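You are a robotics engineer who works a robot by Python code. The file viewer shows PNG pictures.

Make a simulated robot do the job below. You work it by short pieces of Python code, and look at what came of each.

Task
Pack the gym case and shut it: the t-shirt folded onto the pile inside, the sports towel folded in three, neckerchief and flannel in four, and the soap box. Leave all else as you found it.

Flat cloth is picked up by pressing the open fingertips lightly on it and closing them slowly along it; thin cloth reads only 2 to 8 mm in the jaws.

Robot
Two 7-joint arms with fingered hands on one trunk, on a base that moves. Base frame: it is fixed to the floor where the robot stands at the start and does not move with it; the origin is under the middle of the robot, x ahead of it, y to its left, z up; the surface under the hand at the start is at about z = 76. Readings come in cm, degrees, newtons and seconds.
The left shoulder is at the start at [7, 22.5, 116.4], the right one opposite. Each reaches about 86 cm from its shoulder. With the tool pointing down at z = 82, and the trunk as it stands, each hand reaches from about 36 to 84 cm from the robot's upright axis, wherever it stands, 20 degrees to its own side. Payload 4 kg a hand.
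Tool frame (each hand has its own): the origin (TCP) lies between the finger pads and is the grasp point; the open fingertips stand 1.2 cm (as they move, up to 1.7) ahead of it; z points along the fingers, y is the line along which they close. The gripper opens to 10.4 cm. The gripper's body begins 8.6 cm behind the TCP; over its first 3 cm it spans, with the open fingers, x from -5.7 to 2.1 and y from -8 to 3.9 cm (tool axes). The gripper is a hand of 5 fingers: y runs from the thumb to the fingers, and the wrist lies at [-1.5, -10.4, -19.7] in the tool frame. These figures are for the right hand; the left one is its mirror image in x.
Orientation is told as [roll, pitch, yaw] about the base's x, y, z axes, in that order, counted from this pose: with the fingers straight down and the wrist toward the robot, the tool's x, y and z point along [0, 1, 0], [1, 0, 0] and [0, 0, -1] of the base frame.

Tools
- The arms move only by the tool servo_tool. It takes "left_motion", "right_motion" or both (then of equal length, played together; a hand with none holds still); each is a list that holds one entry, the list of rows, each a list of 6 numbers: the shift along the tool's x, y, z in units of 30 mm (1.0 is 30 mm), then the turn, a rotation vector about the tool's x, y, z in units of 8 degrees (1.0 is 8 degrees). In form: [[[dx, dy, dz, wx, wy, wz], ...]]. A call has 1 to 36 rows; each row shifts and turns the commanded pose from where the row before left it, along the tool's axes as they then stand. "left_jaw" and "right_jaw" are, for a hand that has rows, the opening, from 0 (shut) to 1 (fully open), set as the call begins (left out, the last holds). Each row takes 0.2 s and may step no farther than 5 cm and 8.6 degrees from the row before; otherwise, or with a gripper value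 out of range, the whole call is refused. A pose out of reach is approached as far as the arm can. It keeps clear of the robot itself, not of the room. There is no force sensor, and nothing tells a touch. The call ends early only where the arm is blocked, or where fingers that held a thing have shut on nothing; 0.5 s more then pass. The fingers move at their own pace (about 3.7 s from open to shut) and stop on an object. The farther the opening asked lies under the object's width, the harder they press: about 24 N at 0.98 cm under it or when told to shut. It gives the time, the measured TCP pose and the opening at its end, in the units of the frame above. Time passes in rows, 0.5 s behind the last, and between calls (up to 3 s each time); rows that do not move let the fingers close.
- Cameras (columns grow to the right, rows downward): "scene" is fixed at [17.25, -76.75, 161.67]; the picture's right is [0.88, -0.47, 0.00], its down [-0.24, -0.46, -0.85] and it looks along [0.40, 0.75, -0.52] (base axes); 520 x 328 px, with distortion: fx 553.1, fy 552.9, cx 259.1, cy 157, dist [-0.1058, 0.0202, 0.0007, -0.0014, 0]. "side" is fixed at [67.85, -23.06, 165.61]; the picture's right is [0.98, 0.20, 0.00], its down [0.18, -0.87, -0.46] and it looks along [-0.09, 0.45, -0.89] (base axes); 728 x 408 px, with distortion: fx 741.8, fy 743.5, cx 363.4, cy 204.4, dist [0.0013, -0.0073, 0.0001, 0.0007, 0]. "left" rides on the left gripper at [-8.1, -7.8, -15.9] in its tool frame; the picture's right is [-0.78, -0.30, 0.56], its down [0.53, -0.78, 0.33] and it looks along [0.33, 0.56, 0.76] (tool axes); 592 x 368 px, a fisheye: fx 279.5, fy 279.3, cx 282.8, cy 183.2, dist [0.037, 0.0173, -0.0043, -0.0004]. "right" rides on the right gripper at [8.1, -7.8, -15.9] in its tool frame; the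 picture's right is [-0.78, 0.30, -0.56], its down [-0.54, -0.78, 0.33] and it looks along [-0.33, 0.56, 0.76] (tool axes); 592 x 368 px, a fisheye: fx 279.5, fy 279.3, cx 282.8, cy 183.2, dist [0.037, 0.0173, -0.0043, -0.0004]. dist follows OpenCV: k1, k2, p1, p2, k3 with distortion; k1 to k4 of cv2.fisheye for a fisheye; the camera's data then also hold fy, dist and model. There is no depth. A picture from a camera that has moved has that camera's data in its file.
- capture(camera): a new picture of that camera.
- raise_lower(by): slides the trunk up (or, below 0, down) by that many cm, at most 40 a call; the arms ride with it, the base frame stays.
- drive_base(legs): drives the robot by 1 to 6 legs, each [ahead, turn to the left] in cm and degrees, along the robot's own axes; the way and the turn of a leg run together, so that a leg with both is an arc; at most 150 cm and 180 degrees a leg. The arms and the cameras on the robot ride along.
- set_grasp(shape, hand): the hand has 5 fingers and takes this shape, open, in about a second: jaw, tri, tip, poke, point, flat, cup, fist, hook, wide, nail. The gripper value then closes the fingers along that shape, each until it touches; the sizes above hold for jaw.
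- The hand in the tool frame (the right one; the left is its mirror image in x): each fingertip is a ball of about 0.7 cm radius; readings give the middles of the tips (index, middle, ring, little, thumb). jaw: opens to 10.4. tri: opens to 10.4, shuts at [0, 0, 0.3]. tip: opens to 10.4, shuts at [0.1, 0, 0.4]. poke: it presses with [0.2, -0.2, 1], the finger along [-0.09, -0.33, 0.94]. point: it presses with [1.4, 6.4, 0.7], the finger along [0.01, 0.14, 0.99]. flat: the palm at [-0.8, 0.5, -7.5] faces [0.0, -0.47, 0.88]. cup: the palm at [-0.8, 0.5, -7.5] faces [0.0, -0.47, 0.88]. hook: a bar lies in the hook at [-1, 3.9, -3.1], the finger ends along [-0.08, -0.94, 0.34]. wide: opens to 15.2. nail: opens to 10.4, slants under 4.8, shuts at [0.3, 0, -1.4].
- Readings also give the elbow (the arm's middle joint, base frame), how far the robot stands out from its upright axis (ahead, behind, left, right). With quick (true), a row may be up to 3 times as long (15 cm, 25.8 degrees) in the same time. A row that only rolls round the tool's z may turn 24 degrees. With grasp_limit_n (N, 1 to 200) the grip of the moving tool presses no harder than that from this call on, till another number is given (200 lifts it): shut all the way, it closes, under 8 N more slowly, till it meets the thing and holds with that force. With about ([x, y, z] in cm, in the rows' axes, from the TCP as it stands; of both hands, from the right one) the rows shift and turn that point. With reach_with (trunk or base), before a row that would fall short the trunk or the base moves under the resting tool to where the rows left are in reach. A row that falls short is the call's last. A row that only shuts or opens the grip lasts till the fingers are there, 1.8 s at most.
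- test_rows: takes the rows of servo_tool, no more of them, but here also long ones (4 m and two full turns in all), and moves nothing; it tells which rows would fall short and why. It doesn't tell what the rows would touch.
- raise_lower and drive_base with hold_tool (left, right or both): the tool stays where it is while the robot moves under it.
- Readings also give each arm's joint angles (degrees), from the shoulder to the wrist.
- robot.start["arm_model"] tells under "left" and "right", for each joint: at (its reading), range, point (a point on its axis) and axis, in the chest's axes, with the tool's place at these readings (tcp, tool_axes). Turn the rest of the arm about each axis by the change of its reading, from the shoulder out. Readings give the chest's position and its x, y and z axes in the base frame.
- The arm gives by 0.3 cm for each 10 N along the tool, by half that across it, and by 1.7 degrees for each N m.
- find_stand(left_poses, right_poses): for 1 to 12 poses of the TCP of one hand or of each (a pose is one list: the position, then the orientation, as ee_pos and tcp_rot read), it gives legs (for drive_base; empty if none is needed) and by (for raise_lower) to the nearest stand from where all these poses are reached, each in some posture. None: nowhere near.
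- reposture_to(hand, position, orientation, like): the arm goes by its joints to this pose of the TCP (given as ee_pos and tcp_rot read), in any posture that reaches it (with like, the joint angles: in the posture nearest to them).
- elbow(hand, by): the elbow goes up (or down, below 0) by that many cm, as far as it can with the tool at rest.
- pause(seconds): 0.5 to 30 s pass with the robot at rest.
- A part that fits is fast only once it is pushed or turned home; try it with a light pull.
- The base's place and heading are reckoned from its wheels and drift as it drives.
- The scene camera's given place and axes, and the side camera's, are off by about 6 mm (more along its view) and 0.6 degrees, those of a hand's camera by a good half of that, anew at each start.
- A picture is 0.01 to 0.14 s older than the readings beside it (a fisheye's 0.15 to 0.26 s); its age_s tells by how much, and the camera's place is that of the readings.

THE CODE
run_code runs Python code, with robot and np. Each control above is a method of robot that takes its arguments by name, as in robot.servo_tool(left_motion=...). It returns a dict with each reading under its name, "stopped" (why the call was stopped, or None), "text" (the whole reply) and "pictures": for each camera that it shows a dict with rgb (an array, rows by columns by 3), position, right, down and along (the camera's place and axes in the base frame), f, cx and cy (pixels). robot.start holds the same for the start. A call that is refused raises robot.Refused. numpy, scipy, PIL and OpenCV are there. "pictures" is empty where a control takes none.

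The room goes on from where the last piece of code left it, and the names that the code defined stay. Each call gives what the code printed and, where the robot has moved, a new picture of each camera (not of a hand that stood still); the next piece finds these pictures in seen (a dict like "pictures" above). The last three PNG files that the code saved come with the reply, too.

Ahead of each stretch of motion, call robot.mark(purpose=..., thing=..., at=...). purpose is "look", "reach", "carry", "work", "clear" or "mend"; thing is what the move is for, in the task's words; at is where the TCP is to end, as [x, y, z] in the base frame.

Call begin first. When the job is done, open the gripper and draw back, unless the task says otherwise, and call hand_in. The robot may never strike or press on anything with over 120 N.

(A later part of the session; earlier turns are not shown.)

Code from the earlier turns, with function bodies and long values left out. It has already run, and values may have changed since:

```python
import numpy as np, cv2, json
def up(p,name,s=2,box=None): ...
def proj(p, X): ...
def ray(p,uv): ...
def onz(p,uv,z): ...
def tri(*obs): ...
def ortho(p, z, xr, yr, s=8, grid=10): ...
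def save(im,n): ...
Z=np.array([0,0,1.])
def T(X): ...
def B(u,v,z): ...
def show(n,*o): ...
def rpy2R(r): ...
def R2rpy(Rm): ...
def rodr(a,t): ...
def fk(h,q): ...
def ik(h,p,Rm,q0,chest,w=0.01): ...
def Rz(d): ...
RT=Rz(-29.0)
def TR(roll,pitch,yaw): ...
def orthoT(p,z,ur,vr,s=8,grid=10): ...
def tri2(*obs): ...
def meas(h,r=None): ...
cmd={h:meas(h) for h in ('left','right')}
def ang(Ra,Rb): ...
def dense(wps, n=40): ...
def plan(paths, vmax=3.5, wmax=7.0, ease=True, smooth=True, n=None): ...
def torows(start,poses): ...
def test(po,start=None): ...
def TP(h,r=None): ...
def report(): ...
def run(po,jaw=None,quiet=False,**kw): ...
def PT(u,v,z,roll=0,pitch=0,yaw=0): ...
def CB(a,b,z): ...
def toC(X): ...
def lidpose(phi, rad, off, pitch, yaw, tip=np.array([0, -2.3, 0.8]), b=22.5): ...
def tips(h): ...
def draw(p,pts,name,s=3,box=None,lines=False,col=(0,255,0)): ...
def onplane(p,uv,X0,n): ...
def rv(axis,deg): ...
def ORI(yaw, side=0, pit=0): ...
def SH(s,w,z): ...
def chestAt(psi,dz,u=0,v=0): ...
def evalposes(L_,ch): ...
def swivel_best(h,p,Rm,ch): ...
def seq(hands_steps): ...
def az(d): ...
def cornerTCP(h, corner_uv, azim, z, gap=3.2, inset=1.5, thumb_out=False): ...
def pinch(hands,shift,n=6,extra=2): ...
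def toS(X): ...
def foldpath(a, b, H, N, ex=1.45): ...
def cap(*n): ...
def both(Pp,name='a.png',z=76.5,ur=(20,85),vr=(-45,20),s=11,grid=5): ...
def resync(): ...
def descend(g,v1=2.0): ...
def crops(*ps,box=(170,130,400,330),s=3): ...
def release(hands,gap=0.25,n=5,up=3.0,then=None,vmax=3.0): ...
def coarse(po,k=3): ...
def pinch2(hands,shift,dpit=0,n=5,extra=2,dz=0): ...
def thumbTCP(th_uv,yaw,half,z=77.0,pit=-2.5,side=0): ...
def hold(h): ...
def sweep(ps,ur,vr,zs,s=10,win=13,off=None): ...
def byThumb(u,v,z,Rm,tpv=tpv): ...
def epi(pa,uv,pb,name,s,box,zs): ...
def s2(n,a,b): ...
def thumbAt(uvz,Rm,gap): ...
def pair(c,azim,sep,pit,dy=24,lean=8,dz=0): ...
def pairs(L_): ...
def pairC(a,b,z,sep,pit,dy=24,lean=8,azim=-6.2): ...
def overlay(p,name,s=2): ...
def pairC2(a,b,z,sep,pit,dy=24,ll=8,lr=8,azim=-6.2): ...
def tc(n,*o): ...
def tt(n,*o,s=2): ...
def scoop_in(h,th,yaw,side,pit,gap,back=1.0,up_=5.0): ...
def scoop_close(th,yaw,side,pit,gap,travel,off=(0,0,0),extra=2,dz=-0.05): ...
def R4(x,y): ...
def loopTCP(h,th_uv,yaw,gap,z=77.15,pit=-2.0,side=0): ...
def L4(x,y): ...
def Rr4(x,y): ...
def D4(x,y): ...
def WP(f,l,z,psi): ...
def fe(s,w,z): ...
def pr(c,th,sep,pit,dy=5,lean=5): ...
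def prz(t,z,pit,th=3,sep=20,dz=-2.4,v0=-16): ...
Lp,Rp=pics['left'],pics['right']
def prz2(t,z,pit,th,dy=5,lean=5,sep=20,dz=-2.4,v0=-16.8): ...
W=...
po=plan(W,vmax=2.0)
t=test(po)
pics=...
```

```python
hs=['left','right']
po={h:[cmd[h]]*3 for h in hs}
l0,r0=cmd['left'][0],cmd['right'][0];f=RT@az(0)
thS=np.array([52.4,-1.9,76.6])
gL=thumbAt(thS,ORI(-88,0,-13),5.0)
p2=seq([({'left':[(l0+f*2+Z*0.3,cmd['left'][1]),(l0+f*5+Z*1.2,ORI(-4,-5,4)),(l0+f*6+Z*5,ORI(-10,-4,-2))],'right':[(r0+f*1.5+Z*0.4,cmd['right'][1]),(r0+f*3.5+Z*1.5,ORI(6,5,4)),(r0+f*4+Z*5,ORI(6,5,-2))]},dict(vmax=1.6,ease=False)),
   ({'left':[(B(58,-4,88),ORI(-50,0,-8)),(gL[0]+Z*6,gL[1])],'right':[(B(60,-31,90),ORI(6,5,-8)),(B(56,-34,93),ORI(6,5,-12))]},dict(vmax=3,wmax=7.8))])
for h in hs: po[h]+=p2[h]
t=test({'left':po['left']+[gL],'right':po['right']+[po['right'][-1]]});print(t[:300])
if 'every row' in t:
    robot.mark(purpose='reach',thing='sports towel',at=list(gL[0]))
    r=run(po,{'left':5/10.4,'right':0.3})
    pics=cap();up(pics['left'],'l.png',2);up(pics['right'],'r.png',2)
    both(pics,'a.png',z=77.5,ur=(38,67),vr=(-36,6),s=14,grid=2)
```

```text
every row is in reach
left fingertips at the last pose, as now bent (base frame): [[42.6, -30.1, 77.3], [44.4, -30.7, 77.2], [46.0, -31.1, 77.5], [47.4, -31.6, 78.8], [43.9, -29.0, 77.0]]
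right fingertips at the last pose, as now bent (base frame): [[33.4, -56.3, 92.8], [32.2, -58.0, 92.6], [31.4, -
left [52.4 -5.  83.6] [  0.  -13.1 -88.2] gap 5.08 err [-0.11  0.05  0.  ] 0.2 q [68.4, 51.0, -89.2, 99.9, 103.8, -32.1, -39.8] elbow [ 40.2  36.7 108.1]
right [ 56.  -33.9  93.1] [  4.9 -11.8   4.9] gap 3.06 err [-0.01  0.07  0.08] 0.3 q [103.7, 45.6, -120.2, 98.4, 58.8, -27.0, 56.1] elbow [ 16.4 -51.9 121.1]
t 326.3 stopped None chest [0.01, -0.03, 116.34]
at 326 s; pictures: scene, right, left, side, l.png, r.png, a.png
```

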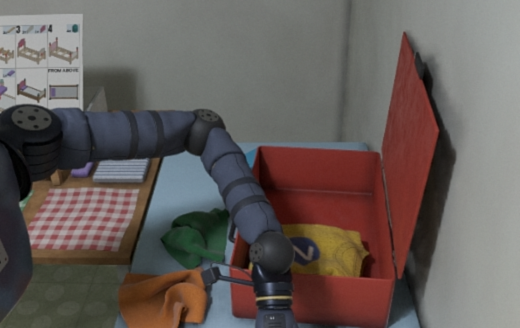

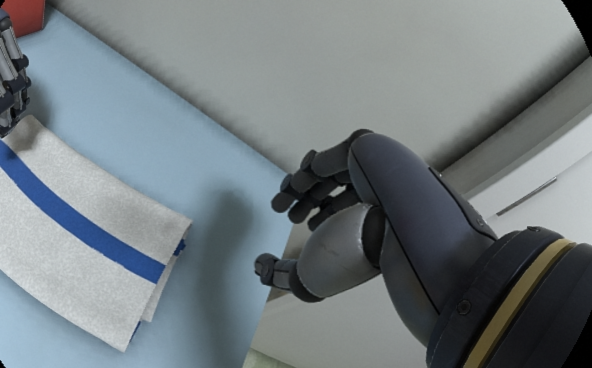

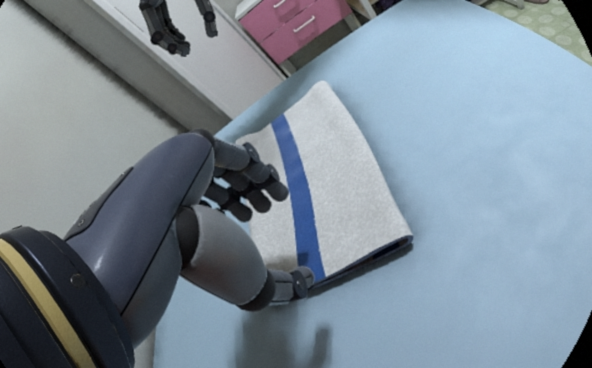

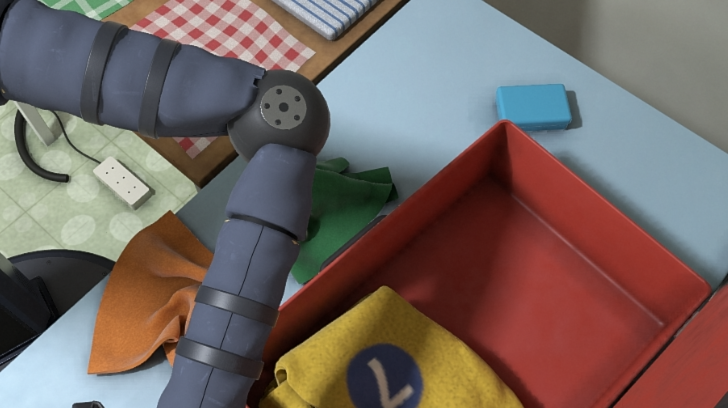

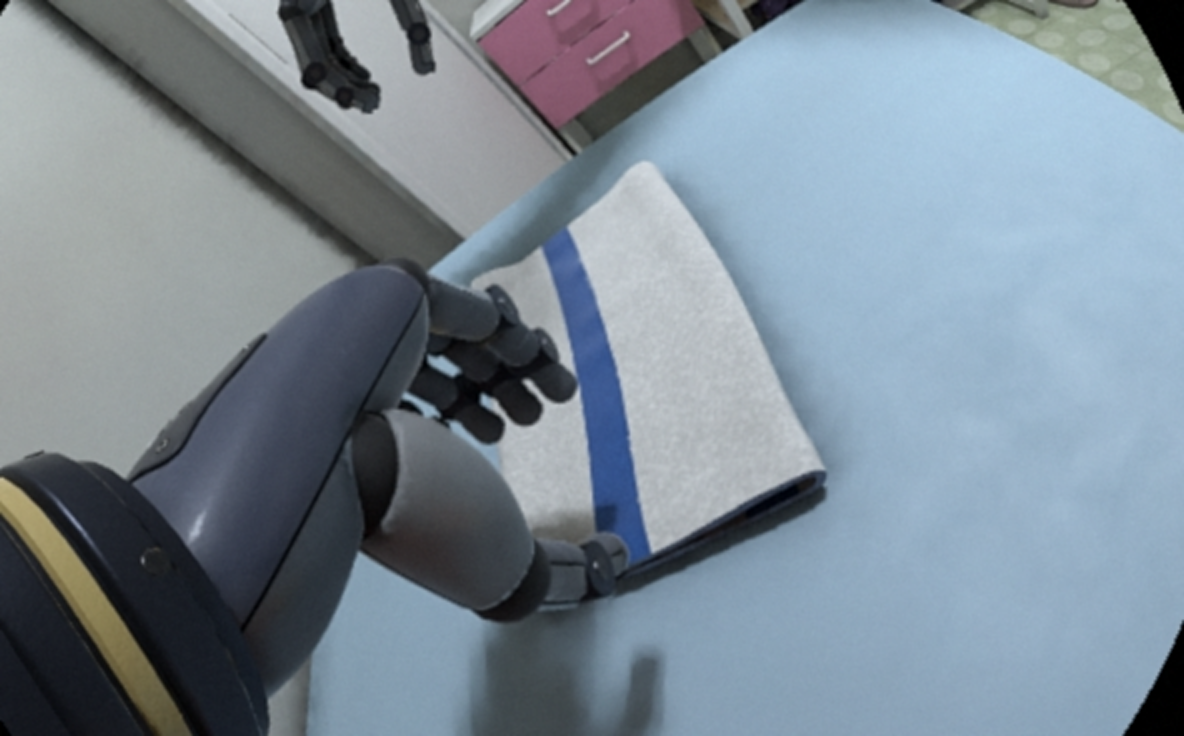

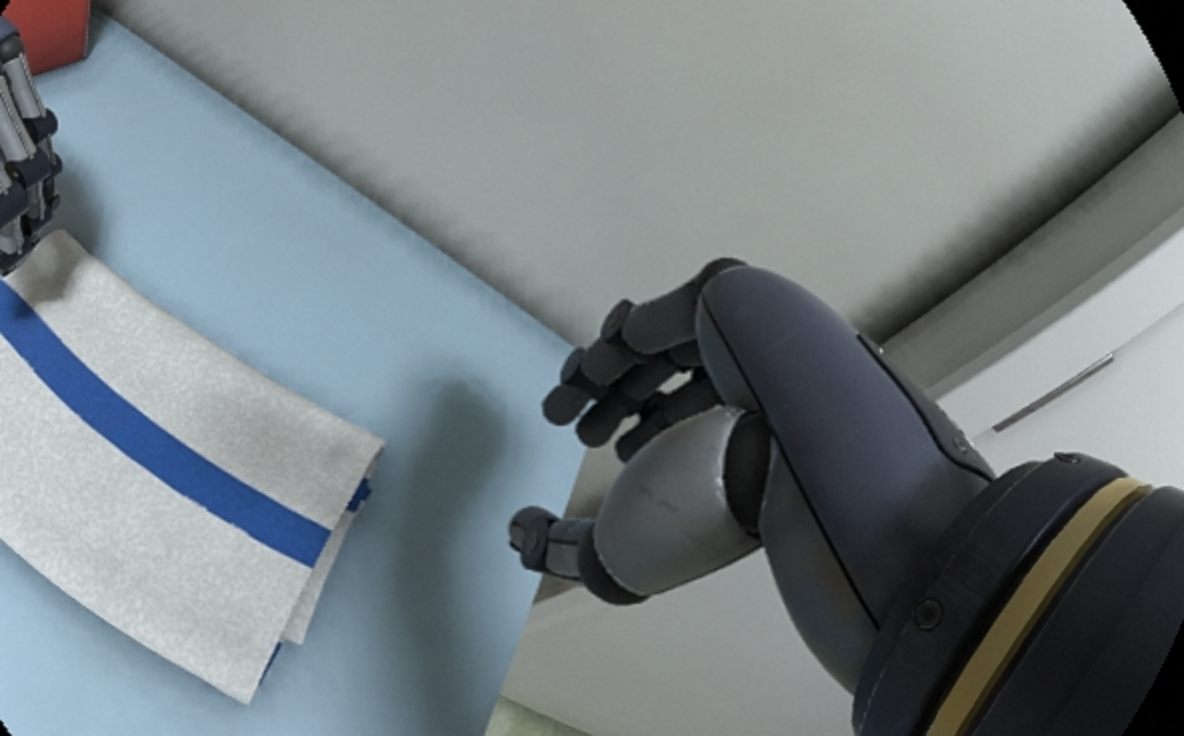

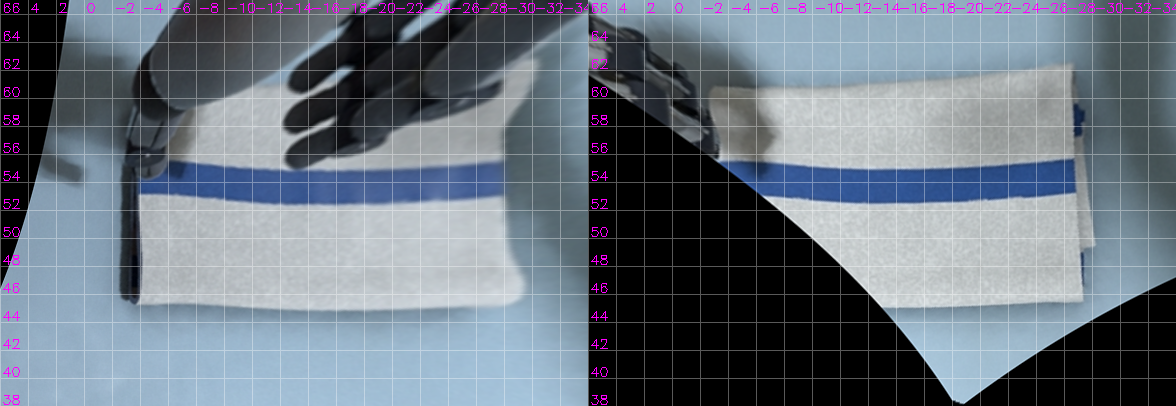

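```python
thS=np.array([52.6,-2.0,76.55])
gL=thumbAt(thS,ORI(-89,0,-12),5.0)
r=run(descend({'left':gL},v1=1.8));print([T(t).tolist() for t in tips('left')])
n=8
cl=[thumbAt(thS+az(-89)*4.2*k/n,ORI(-89,0,-12-14*(k/n)**1.5),5.0-4.2*k/n) for k in range(1,n+1)];cl+=[cl[-1]]*2
print(test({'left':cl})[:60])
r=run({'left':cl},{'left':0});print(hold('left'),[T(t).tolist() for t in tips('left')])
pics=cap('left','right');up(pics['left'],'l.png',2);up(pics['right'],'r.png',2)
```

```text
left [52.6 -5.1 77.9] [  0.1 -12.  -88.9] gap 5.09 err [-0.01  0.06  0.41] 0.2 q [62.5, 47.0, -89.5, 92.6, 106.0, -30.0, -48.1] elbow [ 40.2  35.1 105.4]
right [ 55.8 -33.9  93.2] [  4.8 -11.8   4.9] gap 3.06 err [-0.15  0.1   0.15] 0.4 q [103.5, 45.7, -120.2, 98.4, 58.5, -27.0, 56.3] elbow [ 16.4 -51.9 121.2]
t 328.0 stopped None chest [-0.06, 0.06, 116.48]
[[52.1, -8.4, 78.2], [53.7, -8.3, 78.2], [55.4, -8.2, 78.6], [57.0, -8.3, 79.8], [52.6, -2.0, 77.0]]
every row is in reach
left fingertips at the last pose, as n
left [52.9 -7.2 78.1] [  0.7 -26.2 -89.1] gap 0.0 err [ 0.2  -0.08  0.74] 0.7 q [46.9, 45.6, -72.6, 88.2, 123.2, -29.8, -73.9] elbow [ 37.2  35.4 100.2]
right [ 55.8 -34.   93.2] [  4.9 -11.8   4.9] gap 3.06 err [-0.19  0.02  0.15] 0.3 q [103.5, 45.6, -120.2, 98.3, 58.5, -27.0, 56.2] elbow [ 16.4 -51.9 121.1]
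t 330.5 stopped None chest [-0.18, 0.02, 116.46]
[2.39, 2.52] [[52.3, -8.1, 78.0], [54.0, -8.1, 77.8], [55.7, -7.3, 78.1], [57.1, -6.8, 79.3], [52.9, -6.0, 77.0]]
at 331 s; pictures: scene, left, side, l.png, r.png
```

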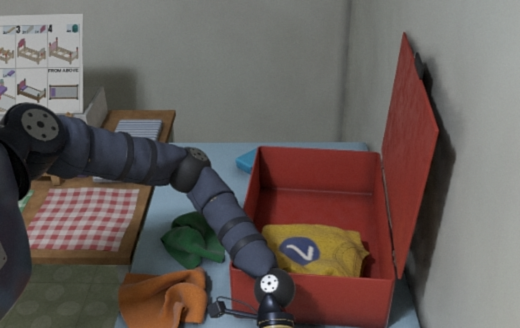

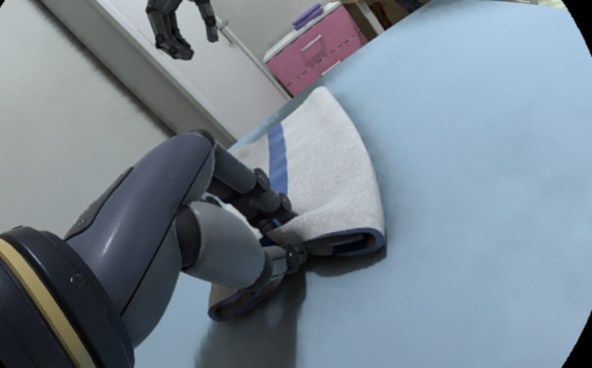

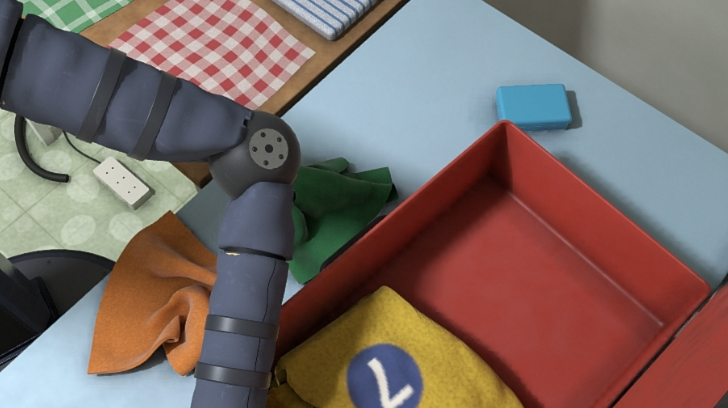

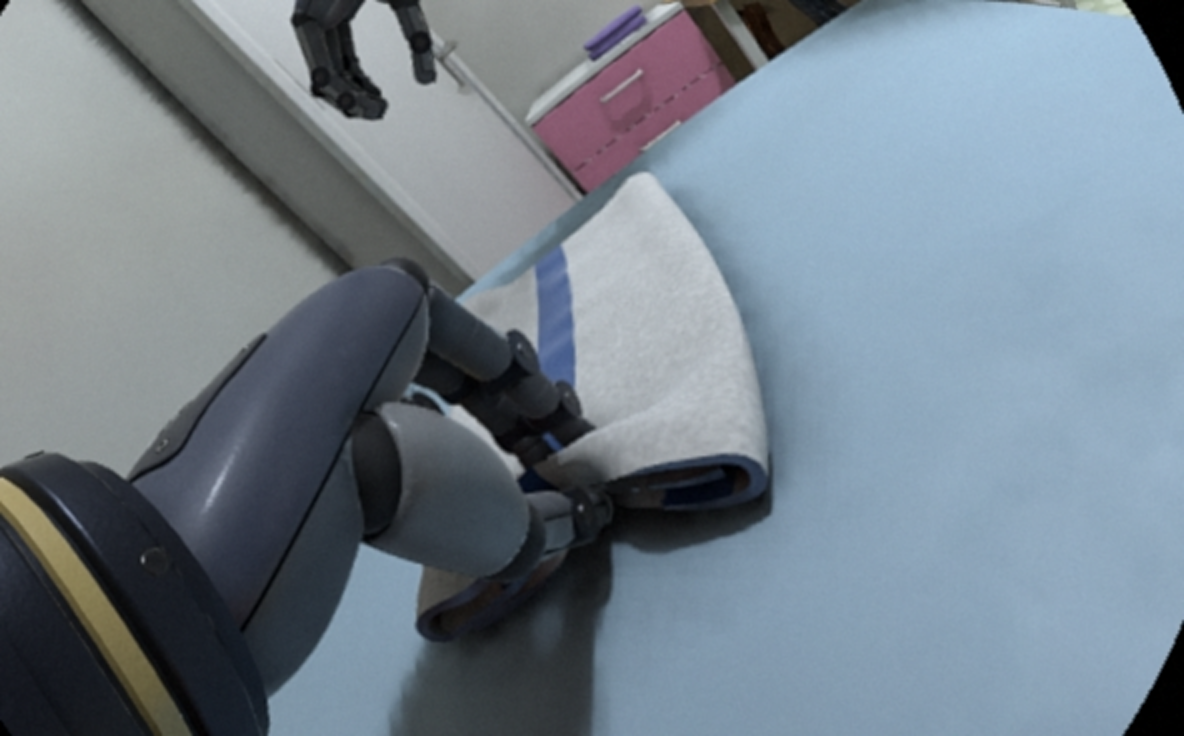

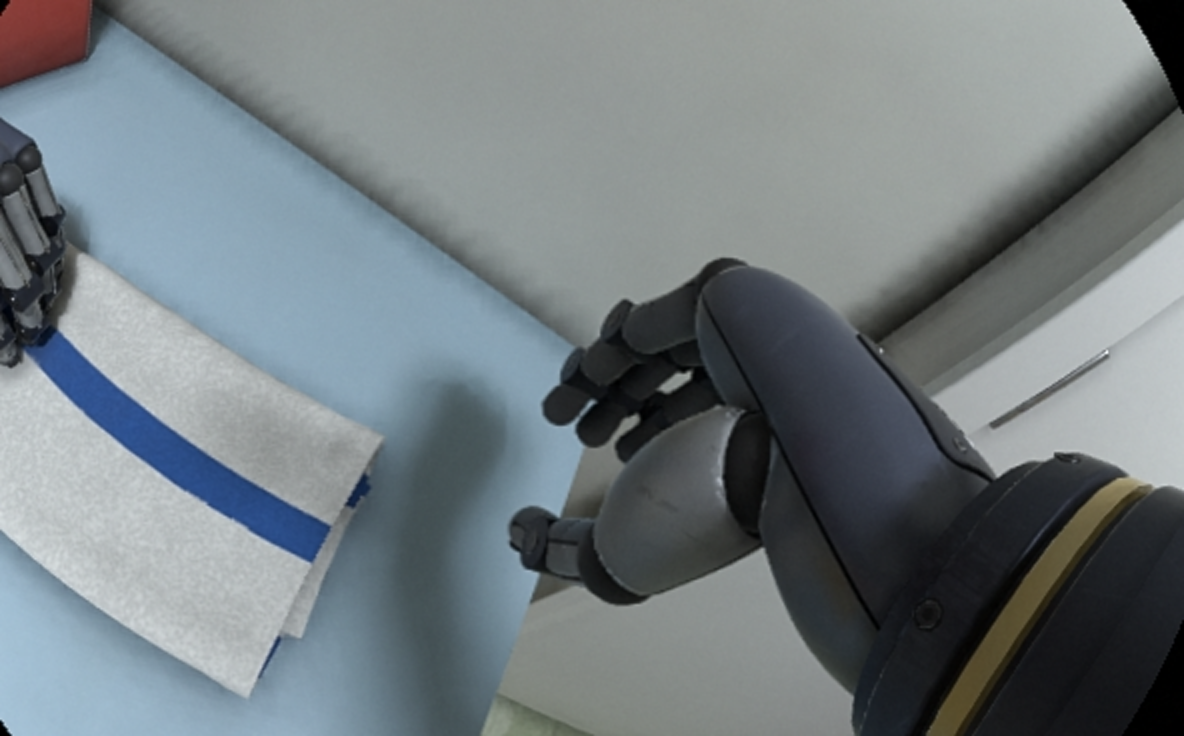

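```python
W={'left':[(B(52.9,-7.8,82),ORI(-89,0,-26)),(B(53,-12,91),ORI(-86,0,-26)),(B(53.5,-17,100),ORI(-78,0,-26)),(B(56,-10,109),ORI(-60,0,-28))]}
po=plan(W,vmax=2.6);t=test(po);print(t[:200])
if 'every row' in t:
    robot.mark(purpose='carry',thing='sports towel',at=list(CB(7.3,36,83)))
    r=run(po);print(hold('left'))
    pics=cap();up(pics['left'],'l.png',2);up(pics['right'],'r.png',2)
```

```text
every row is in reach
left fingertips at the last pose, as now bent (base frame): [[43.5, -36.6, 108.9], [45.3, -36.6, 108.9], [47.0, -35.7, 109.1], [48.5, -35.3, 110.2], [44.1, -34.5, 107.9]]
left [ 56.   -9.9 109. ] [  0.  -27.9 -60. ] gap 0.0 err [-0.04  0.09  0.05] 0.1 q [96.4, 52.4, -88.0, 116.1, 63.1, -36.0, 37.4] elbow [ 41.2  37.  118.9]
right [ 56.  -33.9  93.1] [  4.9 -11.7   4.9] gap 3.06 err [-0.02  0.05  0.09] 0.3 q [103.6, 45.6, -120.2, 98.4, 58.8, -27.1, 56.1] elbow [ 16.4 -51.9 121.2]
t 334.7 stopped None chest [0.02, -0.05, 116.4]
[1.96, 1.96]
at 335 s; pictures: scene, left, side, l.png, r.png
```

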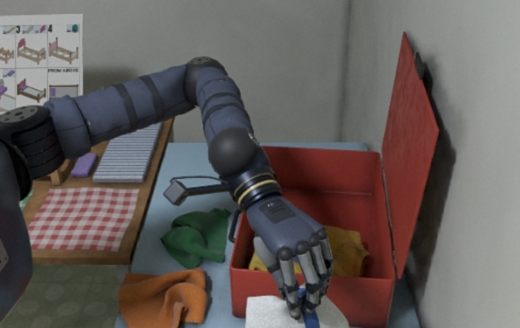

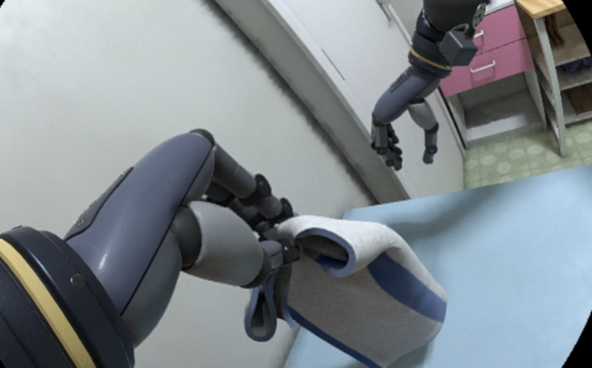

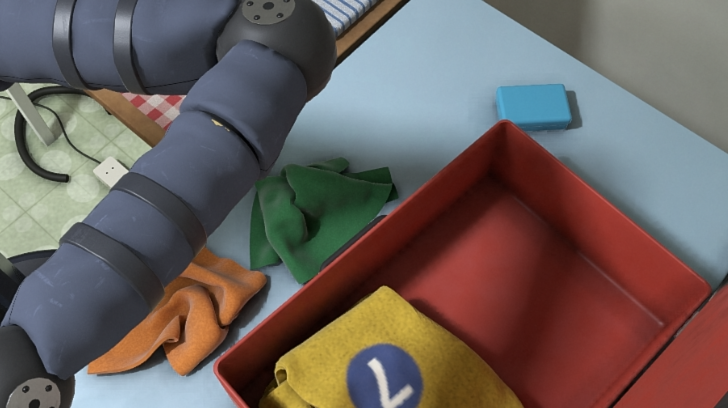

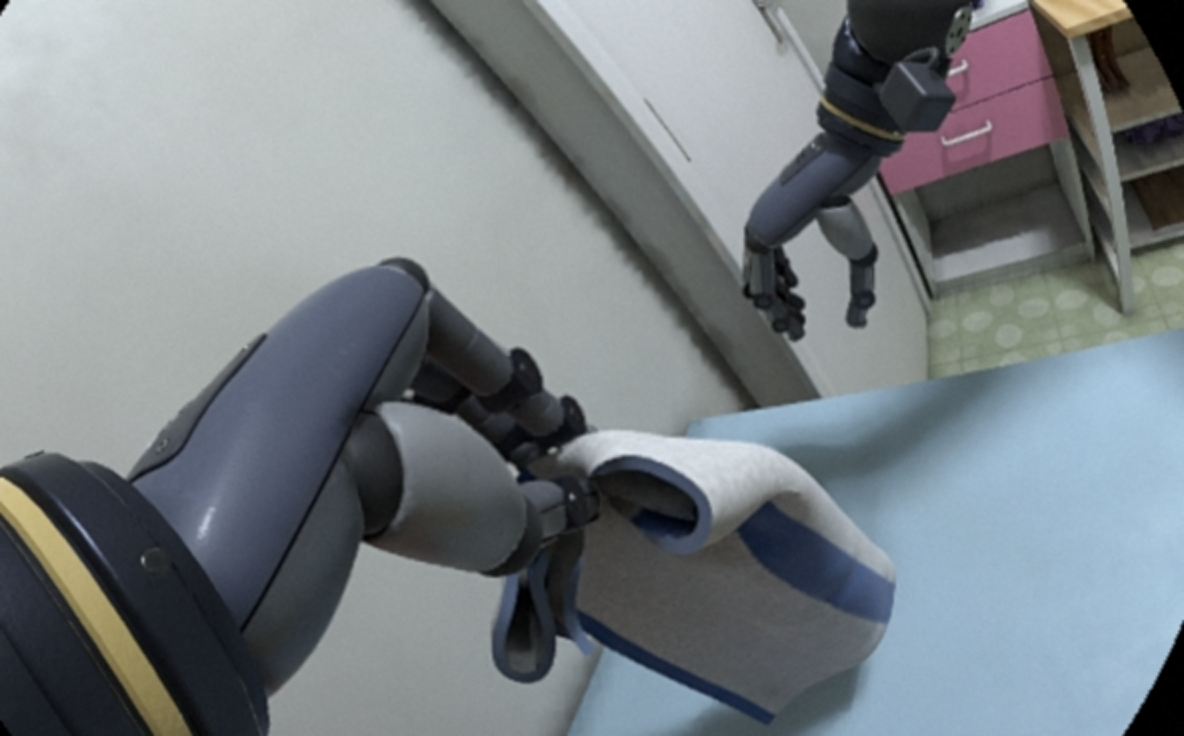

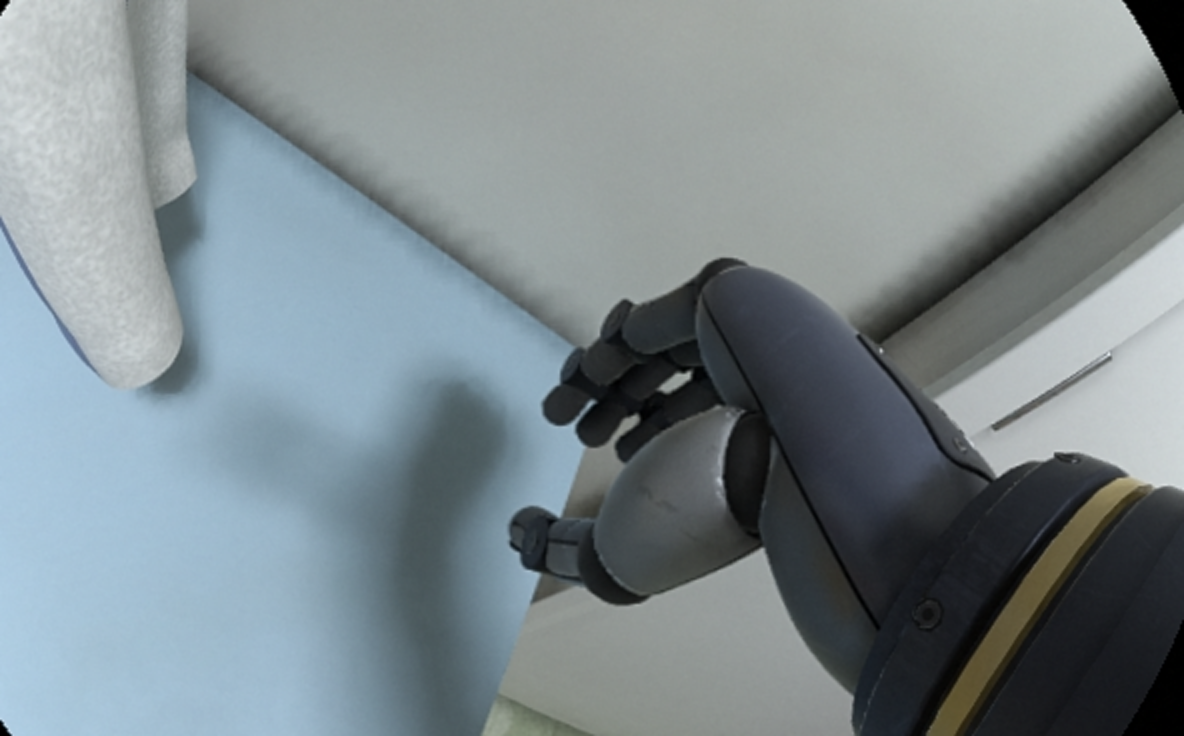

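```python
pics=cap();Lp,Rp,Dp,Sp=pics['left'],pics['right'],pics['side'],pics['scene']
up(Lp,'l.png',5,(230,190,470,368));
print(hold('left'))
p,Rm=meas('left')
def loc(X): 
    d=RT.T@(X-p);return np.round([d@az(-60),d@az(30),d[2]],1)
for n_,uv in [('A',(772,720)),('fold2 bot',(878,640)),('s3 bot',(888,610))]:
    print(n_,[loc(onz(Lp,np.array(uv)/2,z)).tolist() for z in (84,86,88)])
for n_,uv in [('fold2 bot',(125,388)),('fold2 b',(180,355)),('fold1 bot',(192,185)),('s3',(90,365))]:
    print(n_,[loc(onz(Rp,np.array(uv)/2,z)).tolist() for z in (84,86,88)])
up(Rp,'r.png',4,(0,0,200,220))
```

```text
[1.96, 1.96]
A [[-0.9, 3.7, -25.0], [-1.6, 3.0, -23.0], [-2.4, 2.4, -21.0]]
fold2 bot [[1.3, -4.4, -25.0], [0.4, -4.6, -23.0], [-0.5, -4.8, -21.0]]
s3 bot [[2.9, -5.7, -25.0], [1.9, -5.9, -23.0], [0.9, -6.0, -21.0]]
fold2 bot [[5.1, -6.3, -25.0], [5.5, -7.4, -23.0], [5.9, -8.5, -21.0]]
fold2 b [[7.2, -4.2, -25.0], [7.5, -5.4, -23.0], [7.7, -6.7, -21.0]]
fold1 bot [[5.1, 7.2, -25.0], [5.5, 4.9, -23.0], [5.9, 2.7, -21.0]]
s3 [[3.3, -5.5, -25.0], [3.8, -6.7, -23.0], [4.4, -7.8, -21.0]]
at 337 s; pictures: l.png, r.png
```

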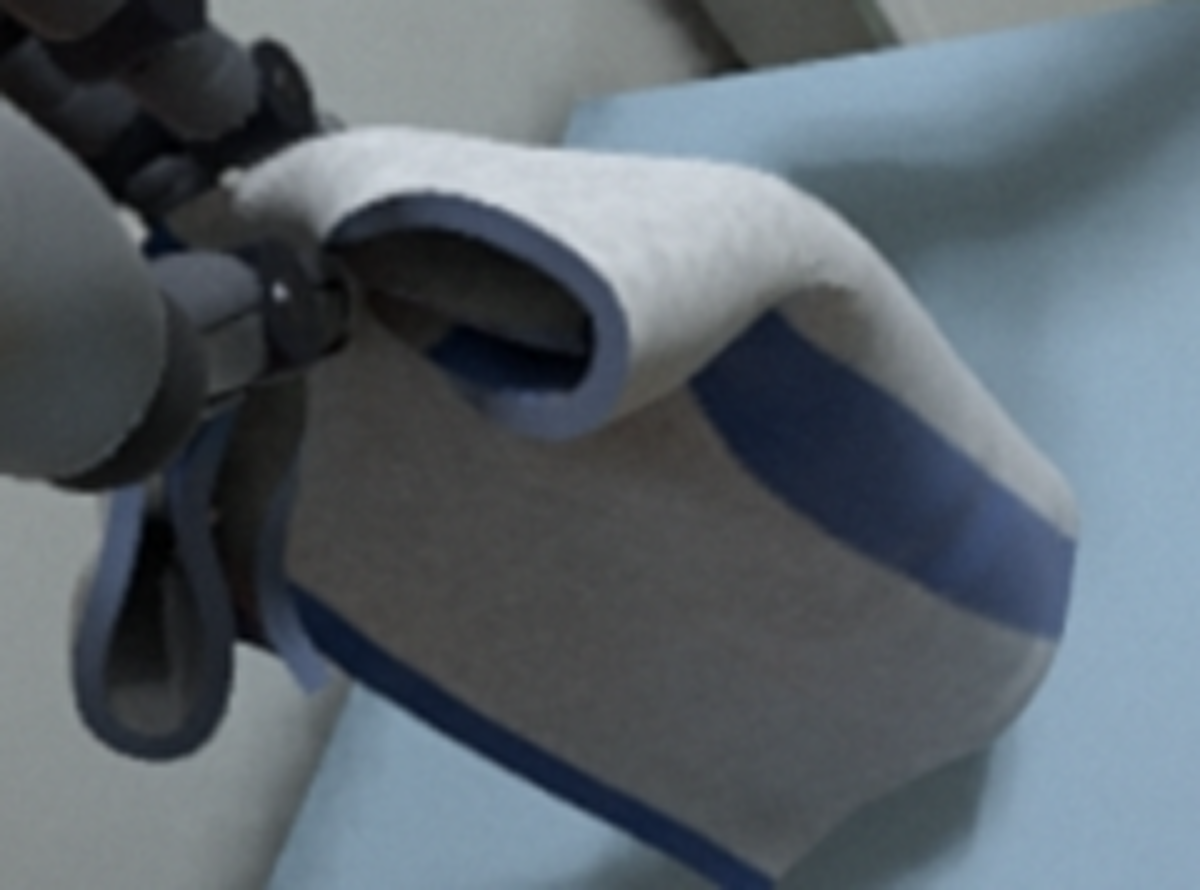

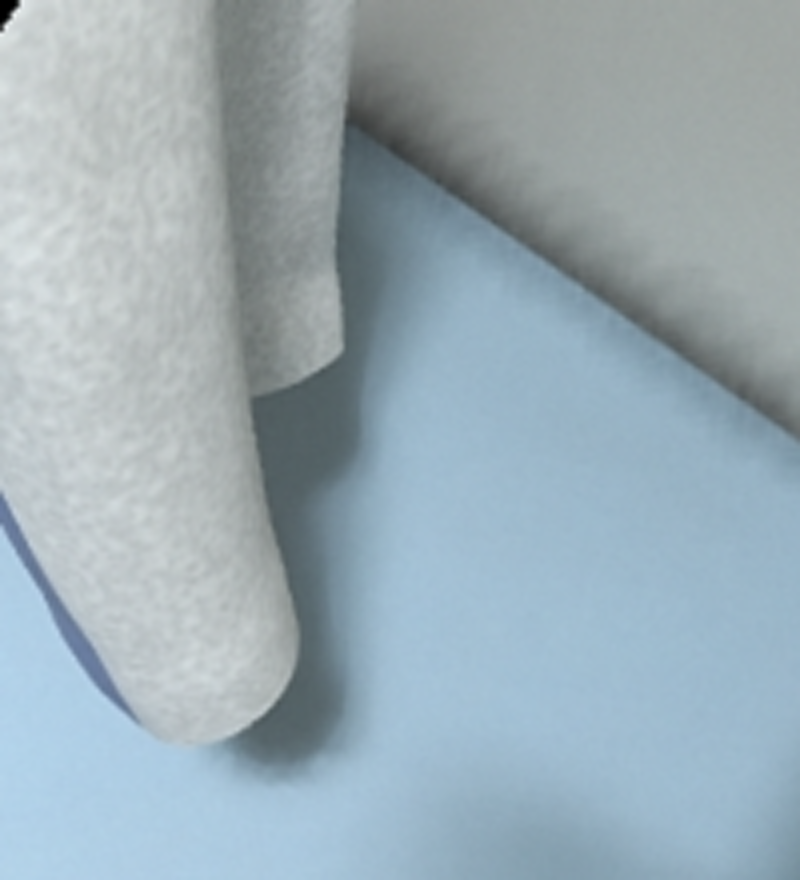

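```python
import inspect
P=cap('scene','side','right')
report()
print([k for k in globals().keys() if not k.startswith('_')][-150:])
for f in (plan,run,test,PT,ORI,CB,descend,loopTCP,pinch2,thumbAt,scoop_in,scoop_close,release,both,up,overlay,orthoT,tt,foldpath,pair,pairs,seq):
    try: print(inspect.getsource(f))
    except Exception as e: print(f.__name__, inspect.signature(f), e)
```

```text
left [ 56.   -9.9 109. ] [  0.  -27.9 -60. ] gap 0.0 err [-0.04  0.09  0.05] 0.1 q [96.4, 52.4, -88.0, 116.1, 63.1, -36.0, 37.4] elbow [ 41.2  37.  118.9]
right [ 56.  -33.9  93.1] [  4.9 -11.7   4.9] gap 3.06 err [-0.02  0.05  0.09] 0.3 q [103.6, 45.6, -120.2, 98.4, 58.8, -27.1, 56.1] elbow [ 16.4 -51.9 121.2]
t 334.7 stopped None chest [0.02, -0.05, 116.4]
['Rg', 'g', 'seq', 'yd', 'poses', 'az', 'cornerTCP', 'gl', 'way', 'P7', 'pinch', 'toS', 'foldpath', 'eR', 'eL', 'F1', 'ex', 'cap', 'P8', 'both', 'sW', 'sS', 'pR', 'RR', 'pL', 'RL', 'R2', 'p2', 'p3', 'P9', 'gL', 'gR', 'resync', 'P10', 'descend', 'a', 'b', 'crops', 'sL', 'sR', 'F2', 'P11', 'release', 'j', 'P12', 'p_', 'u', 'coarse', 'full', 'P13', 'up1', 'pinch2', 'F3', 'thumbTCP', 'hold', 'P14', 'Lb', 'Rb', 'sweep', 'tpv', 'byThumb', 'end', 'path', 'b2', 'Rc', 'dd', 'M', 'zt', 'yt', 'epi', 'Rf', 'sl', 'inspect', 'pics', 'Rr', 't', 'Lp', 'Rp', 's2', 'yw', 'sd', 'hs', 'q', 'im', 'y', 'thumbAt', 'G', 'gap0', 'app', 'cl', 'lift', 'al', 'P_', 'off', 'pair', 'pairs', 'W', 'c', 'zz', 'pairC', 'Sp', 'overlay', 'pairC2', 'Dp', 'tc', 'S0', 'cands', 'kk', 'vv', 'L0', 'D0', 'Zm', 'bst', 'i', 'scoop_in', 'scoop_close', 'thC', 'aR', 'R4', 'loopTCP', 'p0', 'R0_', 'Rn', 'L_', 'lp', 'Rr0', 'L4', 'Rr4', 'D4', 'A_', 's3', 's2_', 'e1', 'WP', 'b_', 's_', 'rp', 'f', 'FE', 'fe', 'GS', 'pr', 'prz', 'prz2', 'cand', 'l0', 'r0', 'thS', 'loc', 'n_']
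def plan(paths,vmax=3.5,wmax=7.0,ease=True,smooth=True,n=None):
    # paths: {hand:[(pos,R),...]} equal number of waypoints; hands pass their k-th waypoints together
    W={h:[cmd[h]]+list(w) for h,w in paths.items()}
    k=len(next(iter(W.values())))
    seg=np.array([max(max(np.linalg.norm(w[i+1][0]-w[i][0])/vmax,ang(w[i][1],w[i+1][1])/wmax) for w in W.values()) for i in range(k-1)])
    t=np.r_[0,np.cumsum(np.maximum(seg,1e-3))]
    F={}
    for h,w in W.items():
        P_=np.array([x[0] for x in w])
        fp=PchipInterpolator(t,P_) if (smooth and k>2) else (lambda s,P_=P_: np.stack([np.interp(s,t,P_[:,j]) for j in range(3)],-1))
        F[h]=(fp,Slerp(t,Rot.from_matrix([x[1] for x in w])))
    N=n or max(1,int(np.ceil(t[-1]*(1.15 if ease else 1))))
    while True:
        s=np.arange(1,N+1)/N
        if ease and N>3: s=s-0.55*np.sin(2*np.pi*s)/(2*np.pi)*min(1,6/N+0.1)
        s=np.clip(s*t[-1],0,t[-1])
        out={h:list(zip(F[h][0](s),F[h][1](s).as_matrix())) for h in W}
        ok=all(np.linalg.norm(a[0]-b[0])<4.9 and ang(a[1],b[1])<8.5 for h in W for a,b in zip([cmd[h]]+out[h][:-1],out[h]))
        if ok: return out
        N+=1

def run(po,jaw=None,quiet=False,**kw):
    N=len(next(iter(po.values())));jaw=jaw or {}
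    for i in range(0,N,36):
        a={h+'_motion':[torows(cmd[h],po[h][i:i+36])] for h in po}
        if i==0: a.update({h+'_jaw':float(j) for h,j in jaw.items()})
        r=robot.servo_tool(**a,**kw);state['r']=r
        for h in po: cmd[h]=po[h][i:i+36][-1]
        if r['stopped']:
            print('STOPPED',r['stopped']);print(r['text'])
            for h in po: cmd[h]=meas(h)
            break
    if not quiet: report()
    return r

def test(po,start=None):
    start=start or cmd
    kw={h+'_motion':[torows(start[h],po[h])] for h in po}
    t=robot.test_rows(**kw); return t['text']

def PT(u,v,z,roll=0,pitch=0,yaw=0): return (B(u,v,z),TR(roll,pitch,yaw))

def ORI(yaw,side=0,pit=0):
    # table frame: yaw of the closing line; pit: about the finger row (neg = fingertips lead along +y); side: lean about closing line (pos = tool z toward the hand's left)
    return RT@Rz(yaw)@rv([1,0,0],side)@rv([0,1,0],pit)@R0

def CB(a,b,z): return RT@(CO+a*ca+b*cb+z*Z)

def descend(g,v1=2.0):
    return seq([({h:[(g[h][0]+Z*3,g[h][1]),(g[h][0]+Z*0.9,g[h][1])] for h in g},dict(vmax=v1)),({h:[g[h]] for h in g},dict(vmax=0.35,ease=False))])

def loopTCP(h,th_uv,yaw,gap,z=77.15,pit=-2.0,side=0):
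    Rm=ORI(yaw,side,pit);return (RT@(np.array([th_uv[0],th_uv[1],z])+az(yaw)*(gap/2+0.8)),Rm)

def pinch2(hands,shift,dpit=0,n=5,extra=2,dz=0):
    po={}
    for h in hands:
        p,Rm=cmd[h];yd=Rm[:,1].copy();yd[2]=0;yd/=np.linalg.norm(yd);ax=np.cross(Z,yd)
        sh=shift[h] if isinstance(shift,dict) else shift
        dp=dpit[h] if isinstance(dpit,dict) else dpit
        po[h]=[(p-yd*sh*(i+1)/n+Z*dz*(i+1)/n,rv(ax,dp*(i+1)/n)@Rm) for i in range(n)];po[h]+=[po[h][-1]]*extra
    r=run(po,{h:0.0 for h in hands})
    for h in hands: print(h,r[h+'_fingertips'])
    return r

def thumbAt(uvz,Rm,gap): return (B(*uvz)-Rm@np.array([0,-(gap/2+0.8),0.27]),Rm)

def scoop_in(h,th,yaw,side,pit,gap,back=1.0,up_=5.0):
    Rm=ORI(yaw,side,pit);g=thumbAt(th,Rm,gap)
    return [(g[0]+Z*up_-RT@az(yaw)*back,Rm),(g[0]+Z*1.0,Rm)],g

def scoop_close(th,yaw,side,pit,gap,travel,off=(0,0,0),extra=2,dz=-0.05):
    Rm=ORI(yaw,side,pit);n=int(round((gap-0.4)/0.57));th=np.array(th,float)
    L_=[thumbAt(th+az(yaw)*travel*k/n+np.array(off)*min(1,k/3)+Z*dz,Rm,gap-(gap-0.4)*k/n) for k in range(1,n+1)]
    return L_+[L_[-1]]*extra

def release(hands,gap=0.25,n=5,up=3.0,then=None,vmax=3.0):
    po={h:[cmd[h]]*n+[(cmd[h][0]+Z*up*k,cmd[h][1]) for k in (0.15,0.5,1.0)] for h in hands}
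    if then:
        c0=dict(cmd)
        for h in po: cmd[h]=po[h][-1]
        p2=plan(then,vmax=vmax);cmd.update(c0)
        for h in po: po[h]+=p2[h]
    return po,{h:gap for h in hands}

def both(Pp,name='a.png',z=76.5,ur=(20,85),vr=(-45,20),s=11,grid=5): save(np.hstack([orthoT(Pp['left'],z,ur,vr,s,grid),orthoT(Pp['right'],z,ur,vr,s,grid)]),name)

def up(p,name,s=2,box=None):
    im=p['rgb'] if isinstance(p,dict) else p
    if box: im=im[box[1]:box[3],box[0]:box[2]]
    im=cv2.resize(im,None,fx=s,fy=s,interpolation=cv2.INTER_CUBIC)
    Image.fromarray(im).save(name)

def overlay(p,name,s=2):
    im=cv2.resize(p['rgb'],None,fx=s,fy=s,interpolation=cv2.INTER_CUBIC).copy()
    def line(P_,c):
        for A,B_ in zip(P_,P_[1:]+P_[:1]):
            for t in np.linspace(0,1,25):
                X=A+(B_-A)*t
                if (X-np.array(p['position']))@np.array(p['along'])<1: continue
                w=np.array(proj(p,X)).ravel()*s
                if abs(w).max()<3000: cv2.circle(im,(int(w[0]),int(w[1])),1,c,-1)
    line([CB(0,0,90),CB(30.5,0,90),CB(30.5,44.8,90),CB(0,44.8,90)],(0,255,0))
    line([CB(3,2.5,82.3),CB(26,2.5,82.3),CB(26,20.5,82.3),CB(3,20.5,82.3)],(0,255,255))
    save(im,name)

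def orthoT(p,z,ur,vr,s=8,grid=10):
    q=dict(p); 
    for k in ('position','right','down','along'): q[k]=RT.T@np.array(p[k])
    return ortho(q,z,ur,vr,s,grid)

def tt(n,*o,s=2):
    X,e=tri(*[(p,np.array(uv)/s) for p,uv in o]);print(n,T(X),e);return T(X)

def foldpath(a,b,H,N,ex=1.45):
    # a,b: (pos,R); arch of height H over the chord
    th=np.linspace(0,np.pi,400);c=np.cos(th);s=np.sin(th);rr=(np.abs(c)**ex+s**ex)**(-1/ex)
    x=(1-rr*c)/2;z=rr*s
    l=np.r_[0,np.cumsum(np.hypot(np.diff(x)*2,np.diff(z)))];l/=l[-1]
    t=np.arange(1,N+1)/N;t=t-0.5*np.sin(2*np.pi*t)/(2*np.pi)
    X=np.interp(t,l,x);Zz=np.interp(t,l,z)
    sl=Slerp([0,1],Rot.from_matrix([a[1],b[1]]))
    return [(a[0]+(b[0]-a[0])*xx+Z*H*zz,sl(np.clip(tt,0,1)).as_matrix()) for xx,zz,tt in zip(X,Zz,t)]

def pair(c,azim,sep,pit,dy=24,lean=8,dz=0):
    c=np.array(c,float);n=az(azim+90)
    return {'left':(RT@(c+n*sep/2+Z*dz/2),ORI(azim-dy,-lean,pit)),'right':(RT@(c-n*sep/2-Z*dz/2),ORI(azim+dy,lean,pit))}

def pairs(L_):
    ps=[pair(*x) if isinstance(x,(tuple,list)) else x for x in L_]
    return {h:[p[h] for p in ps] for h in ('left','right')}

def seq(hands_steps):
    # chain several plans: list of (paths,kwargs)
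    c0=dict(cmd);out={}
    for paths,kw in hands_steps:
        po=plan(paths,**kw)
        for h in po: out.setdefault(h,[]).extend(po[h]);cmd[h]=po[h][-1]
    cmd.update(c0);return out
at 337 s; pictures: none, as the robot has not moved
```

```python
overlay(P['side'],'a.png');overlay(P['scene'],'b.png');up(P['right'],'c.png')
```

```text
at 337 s; pictures: a.png, b.png, c.png
```

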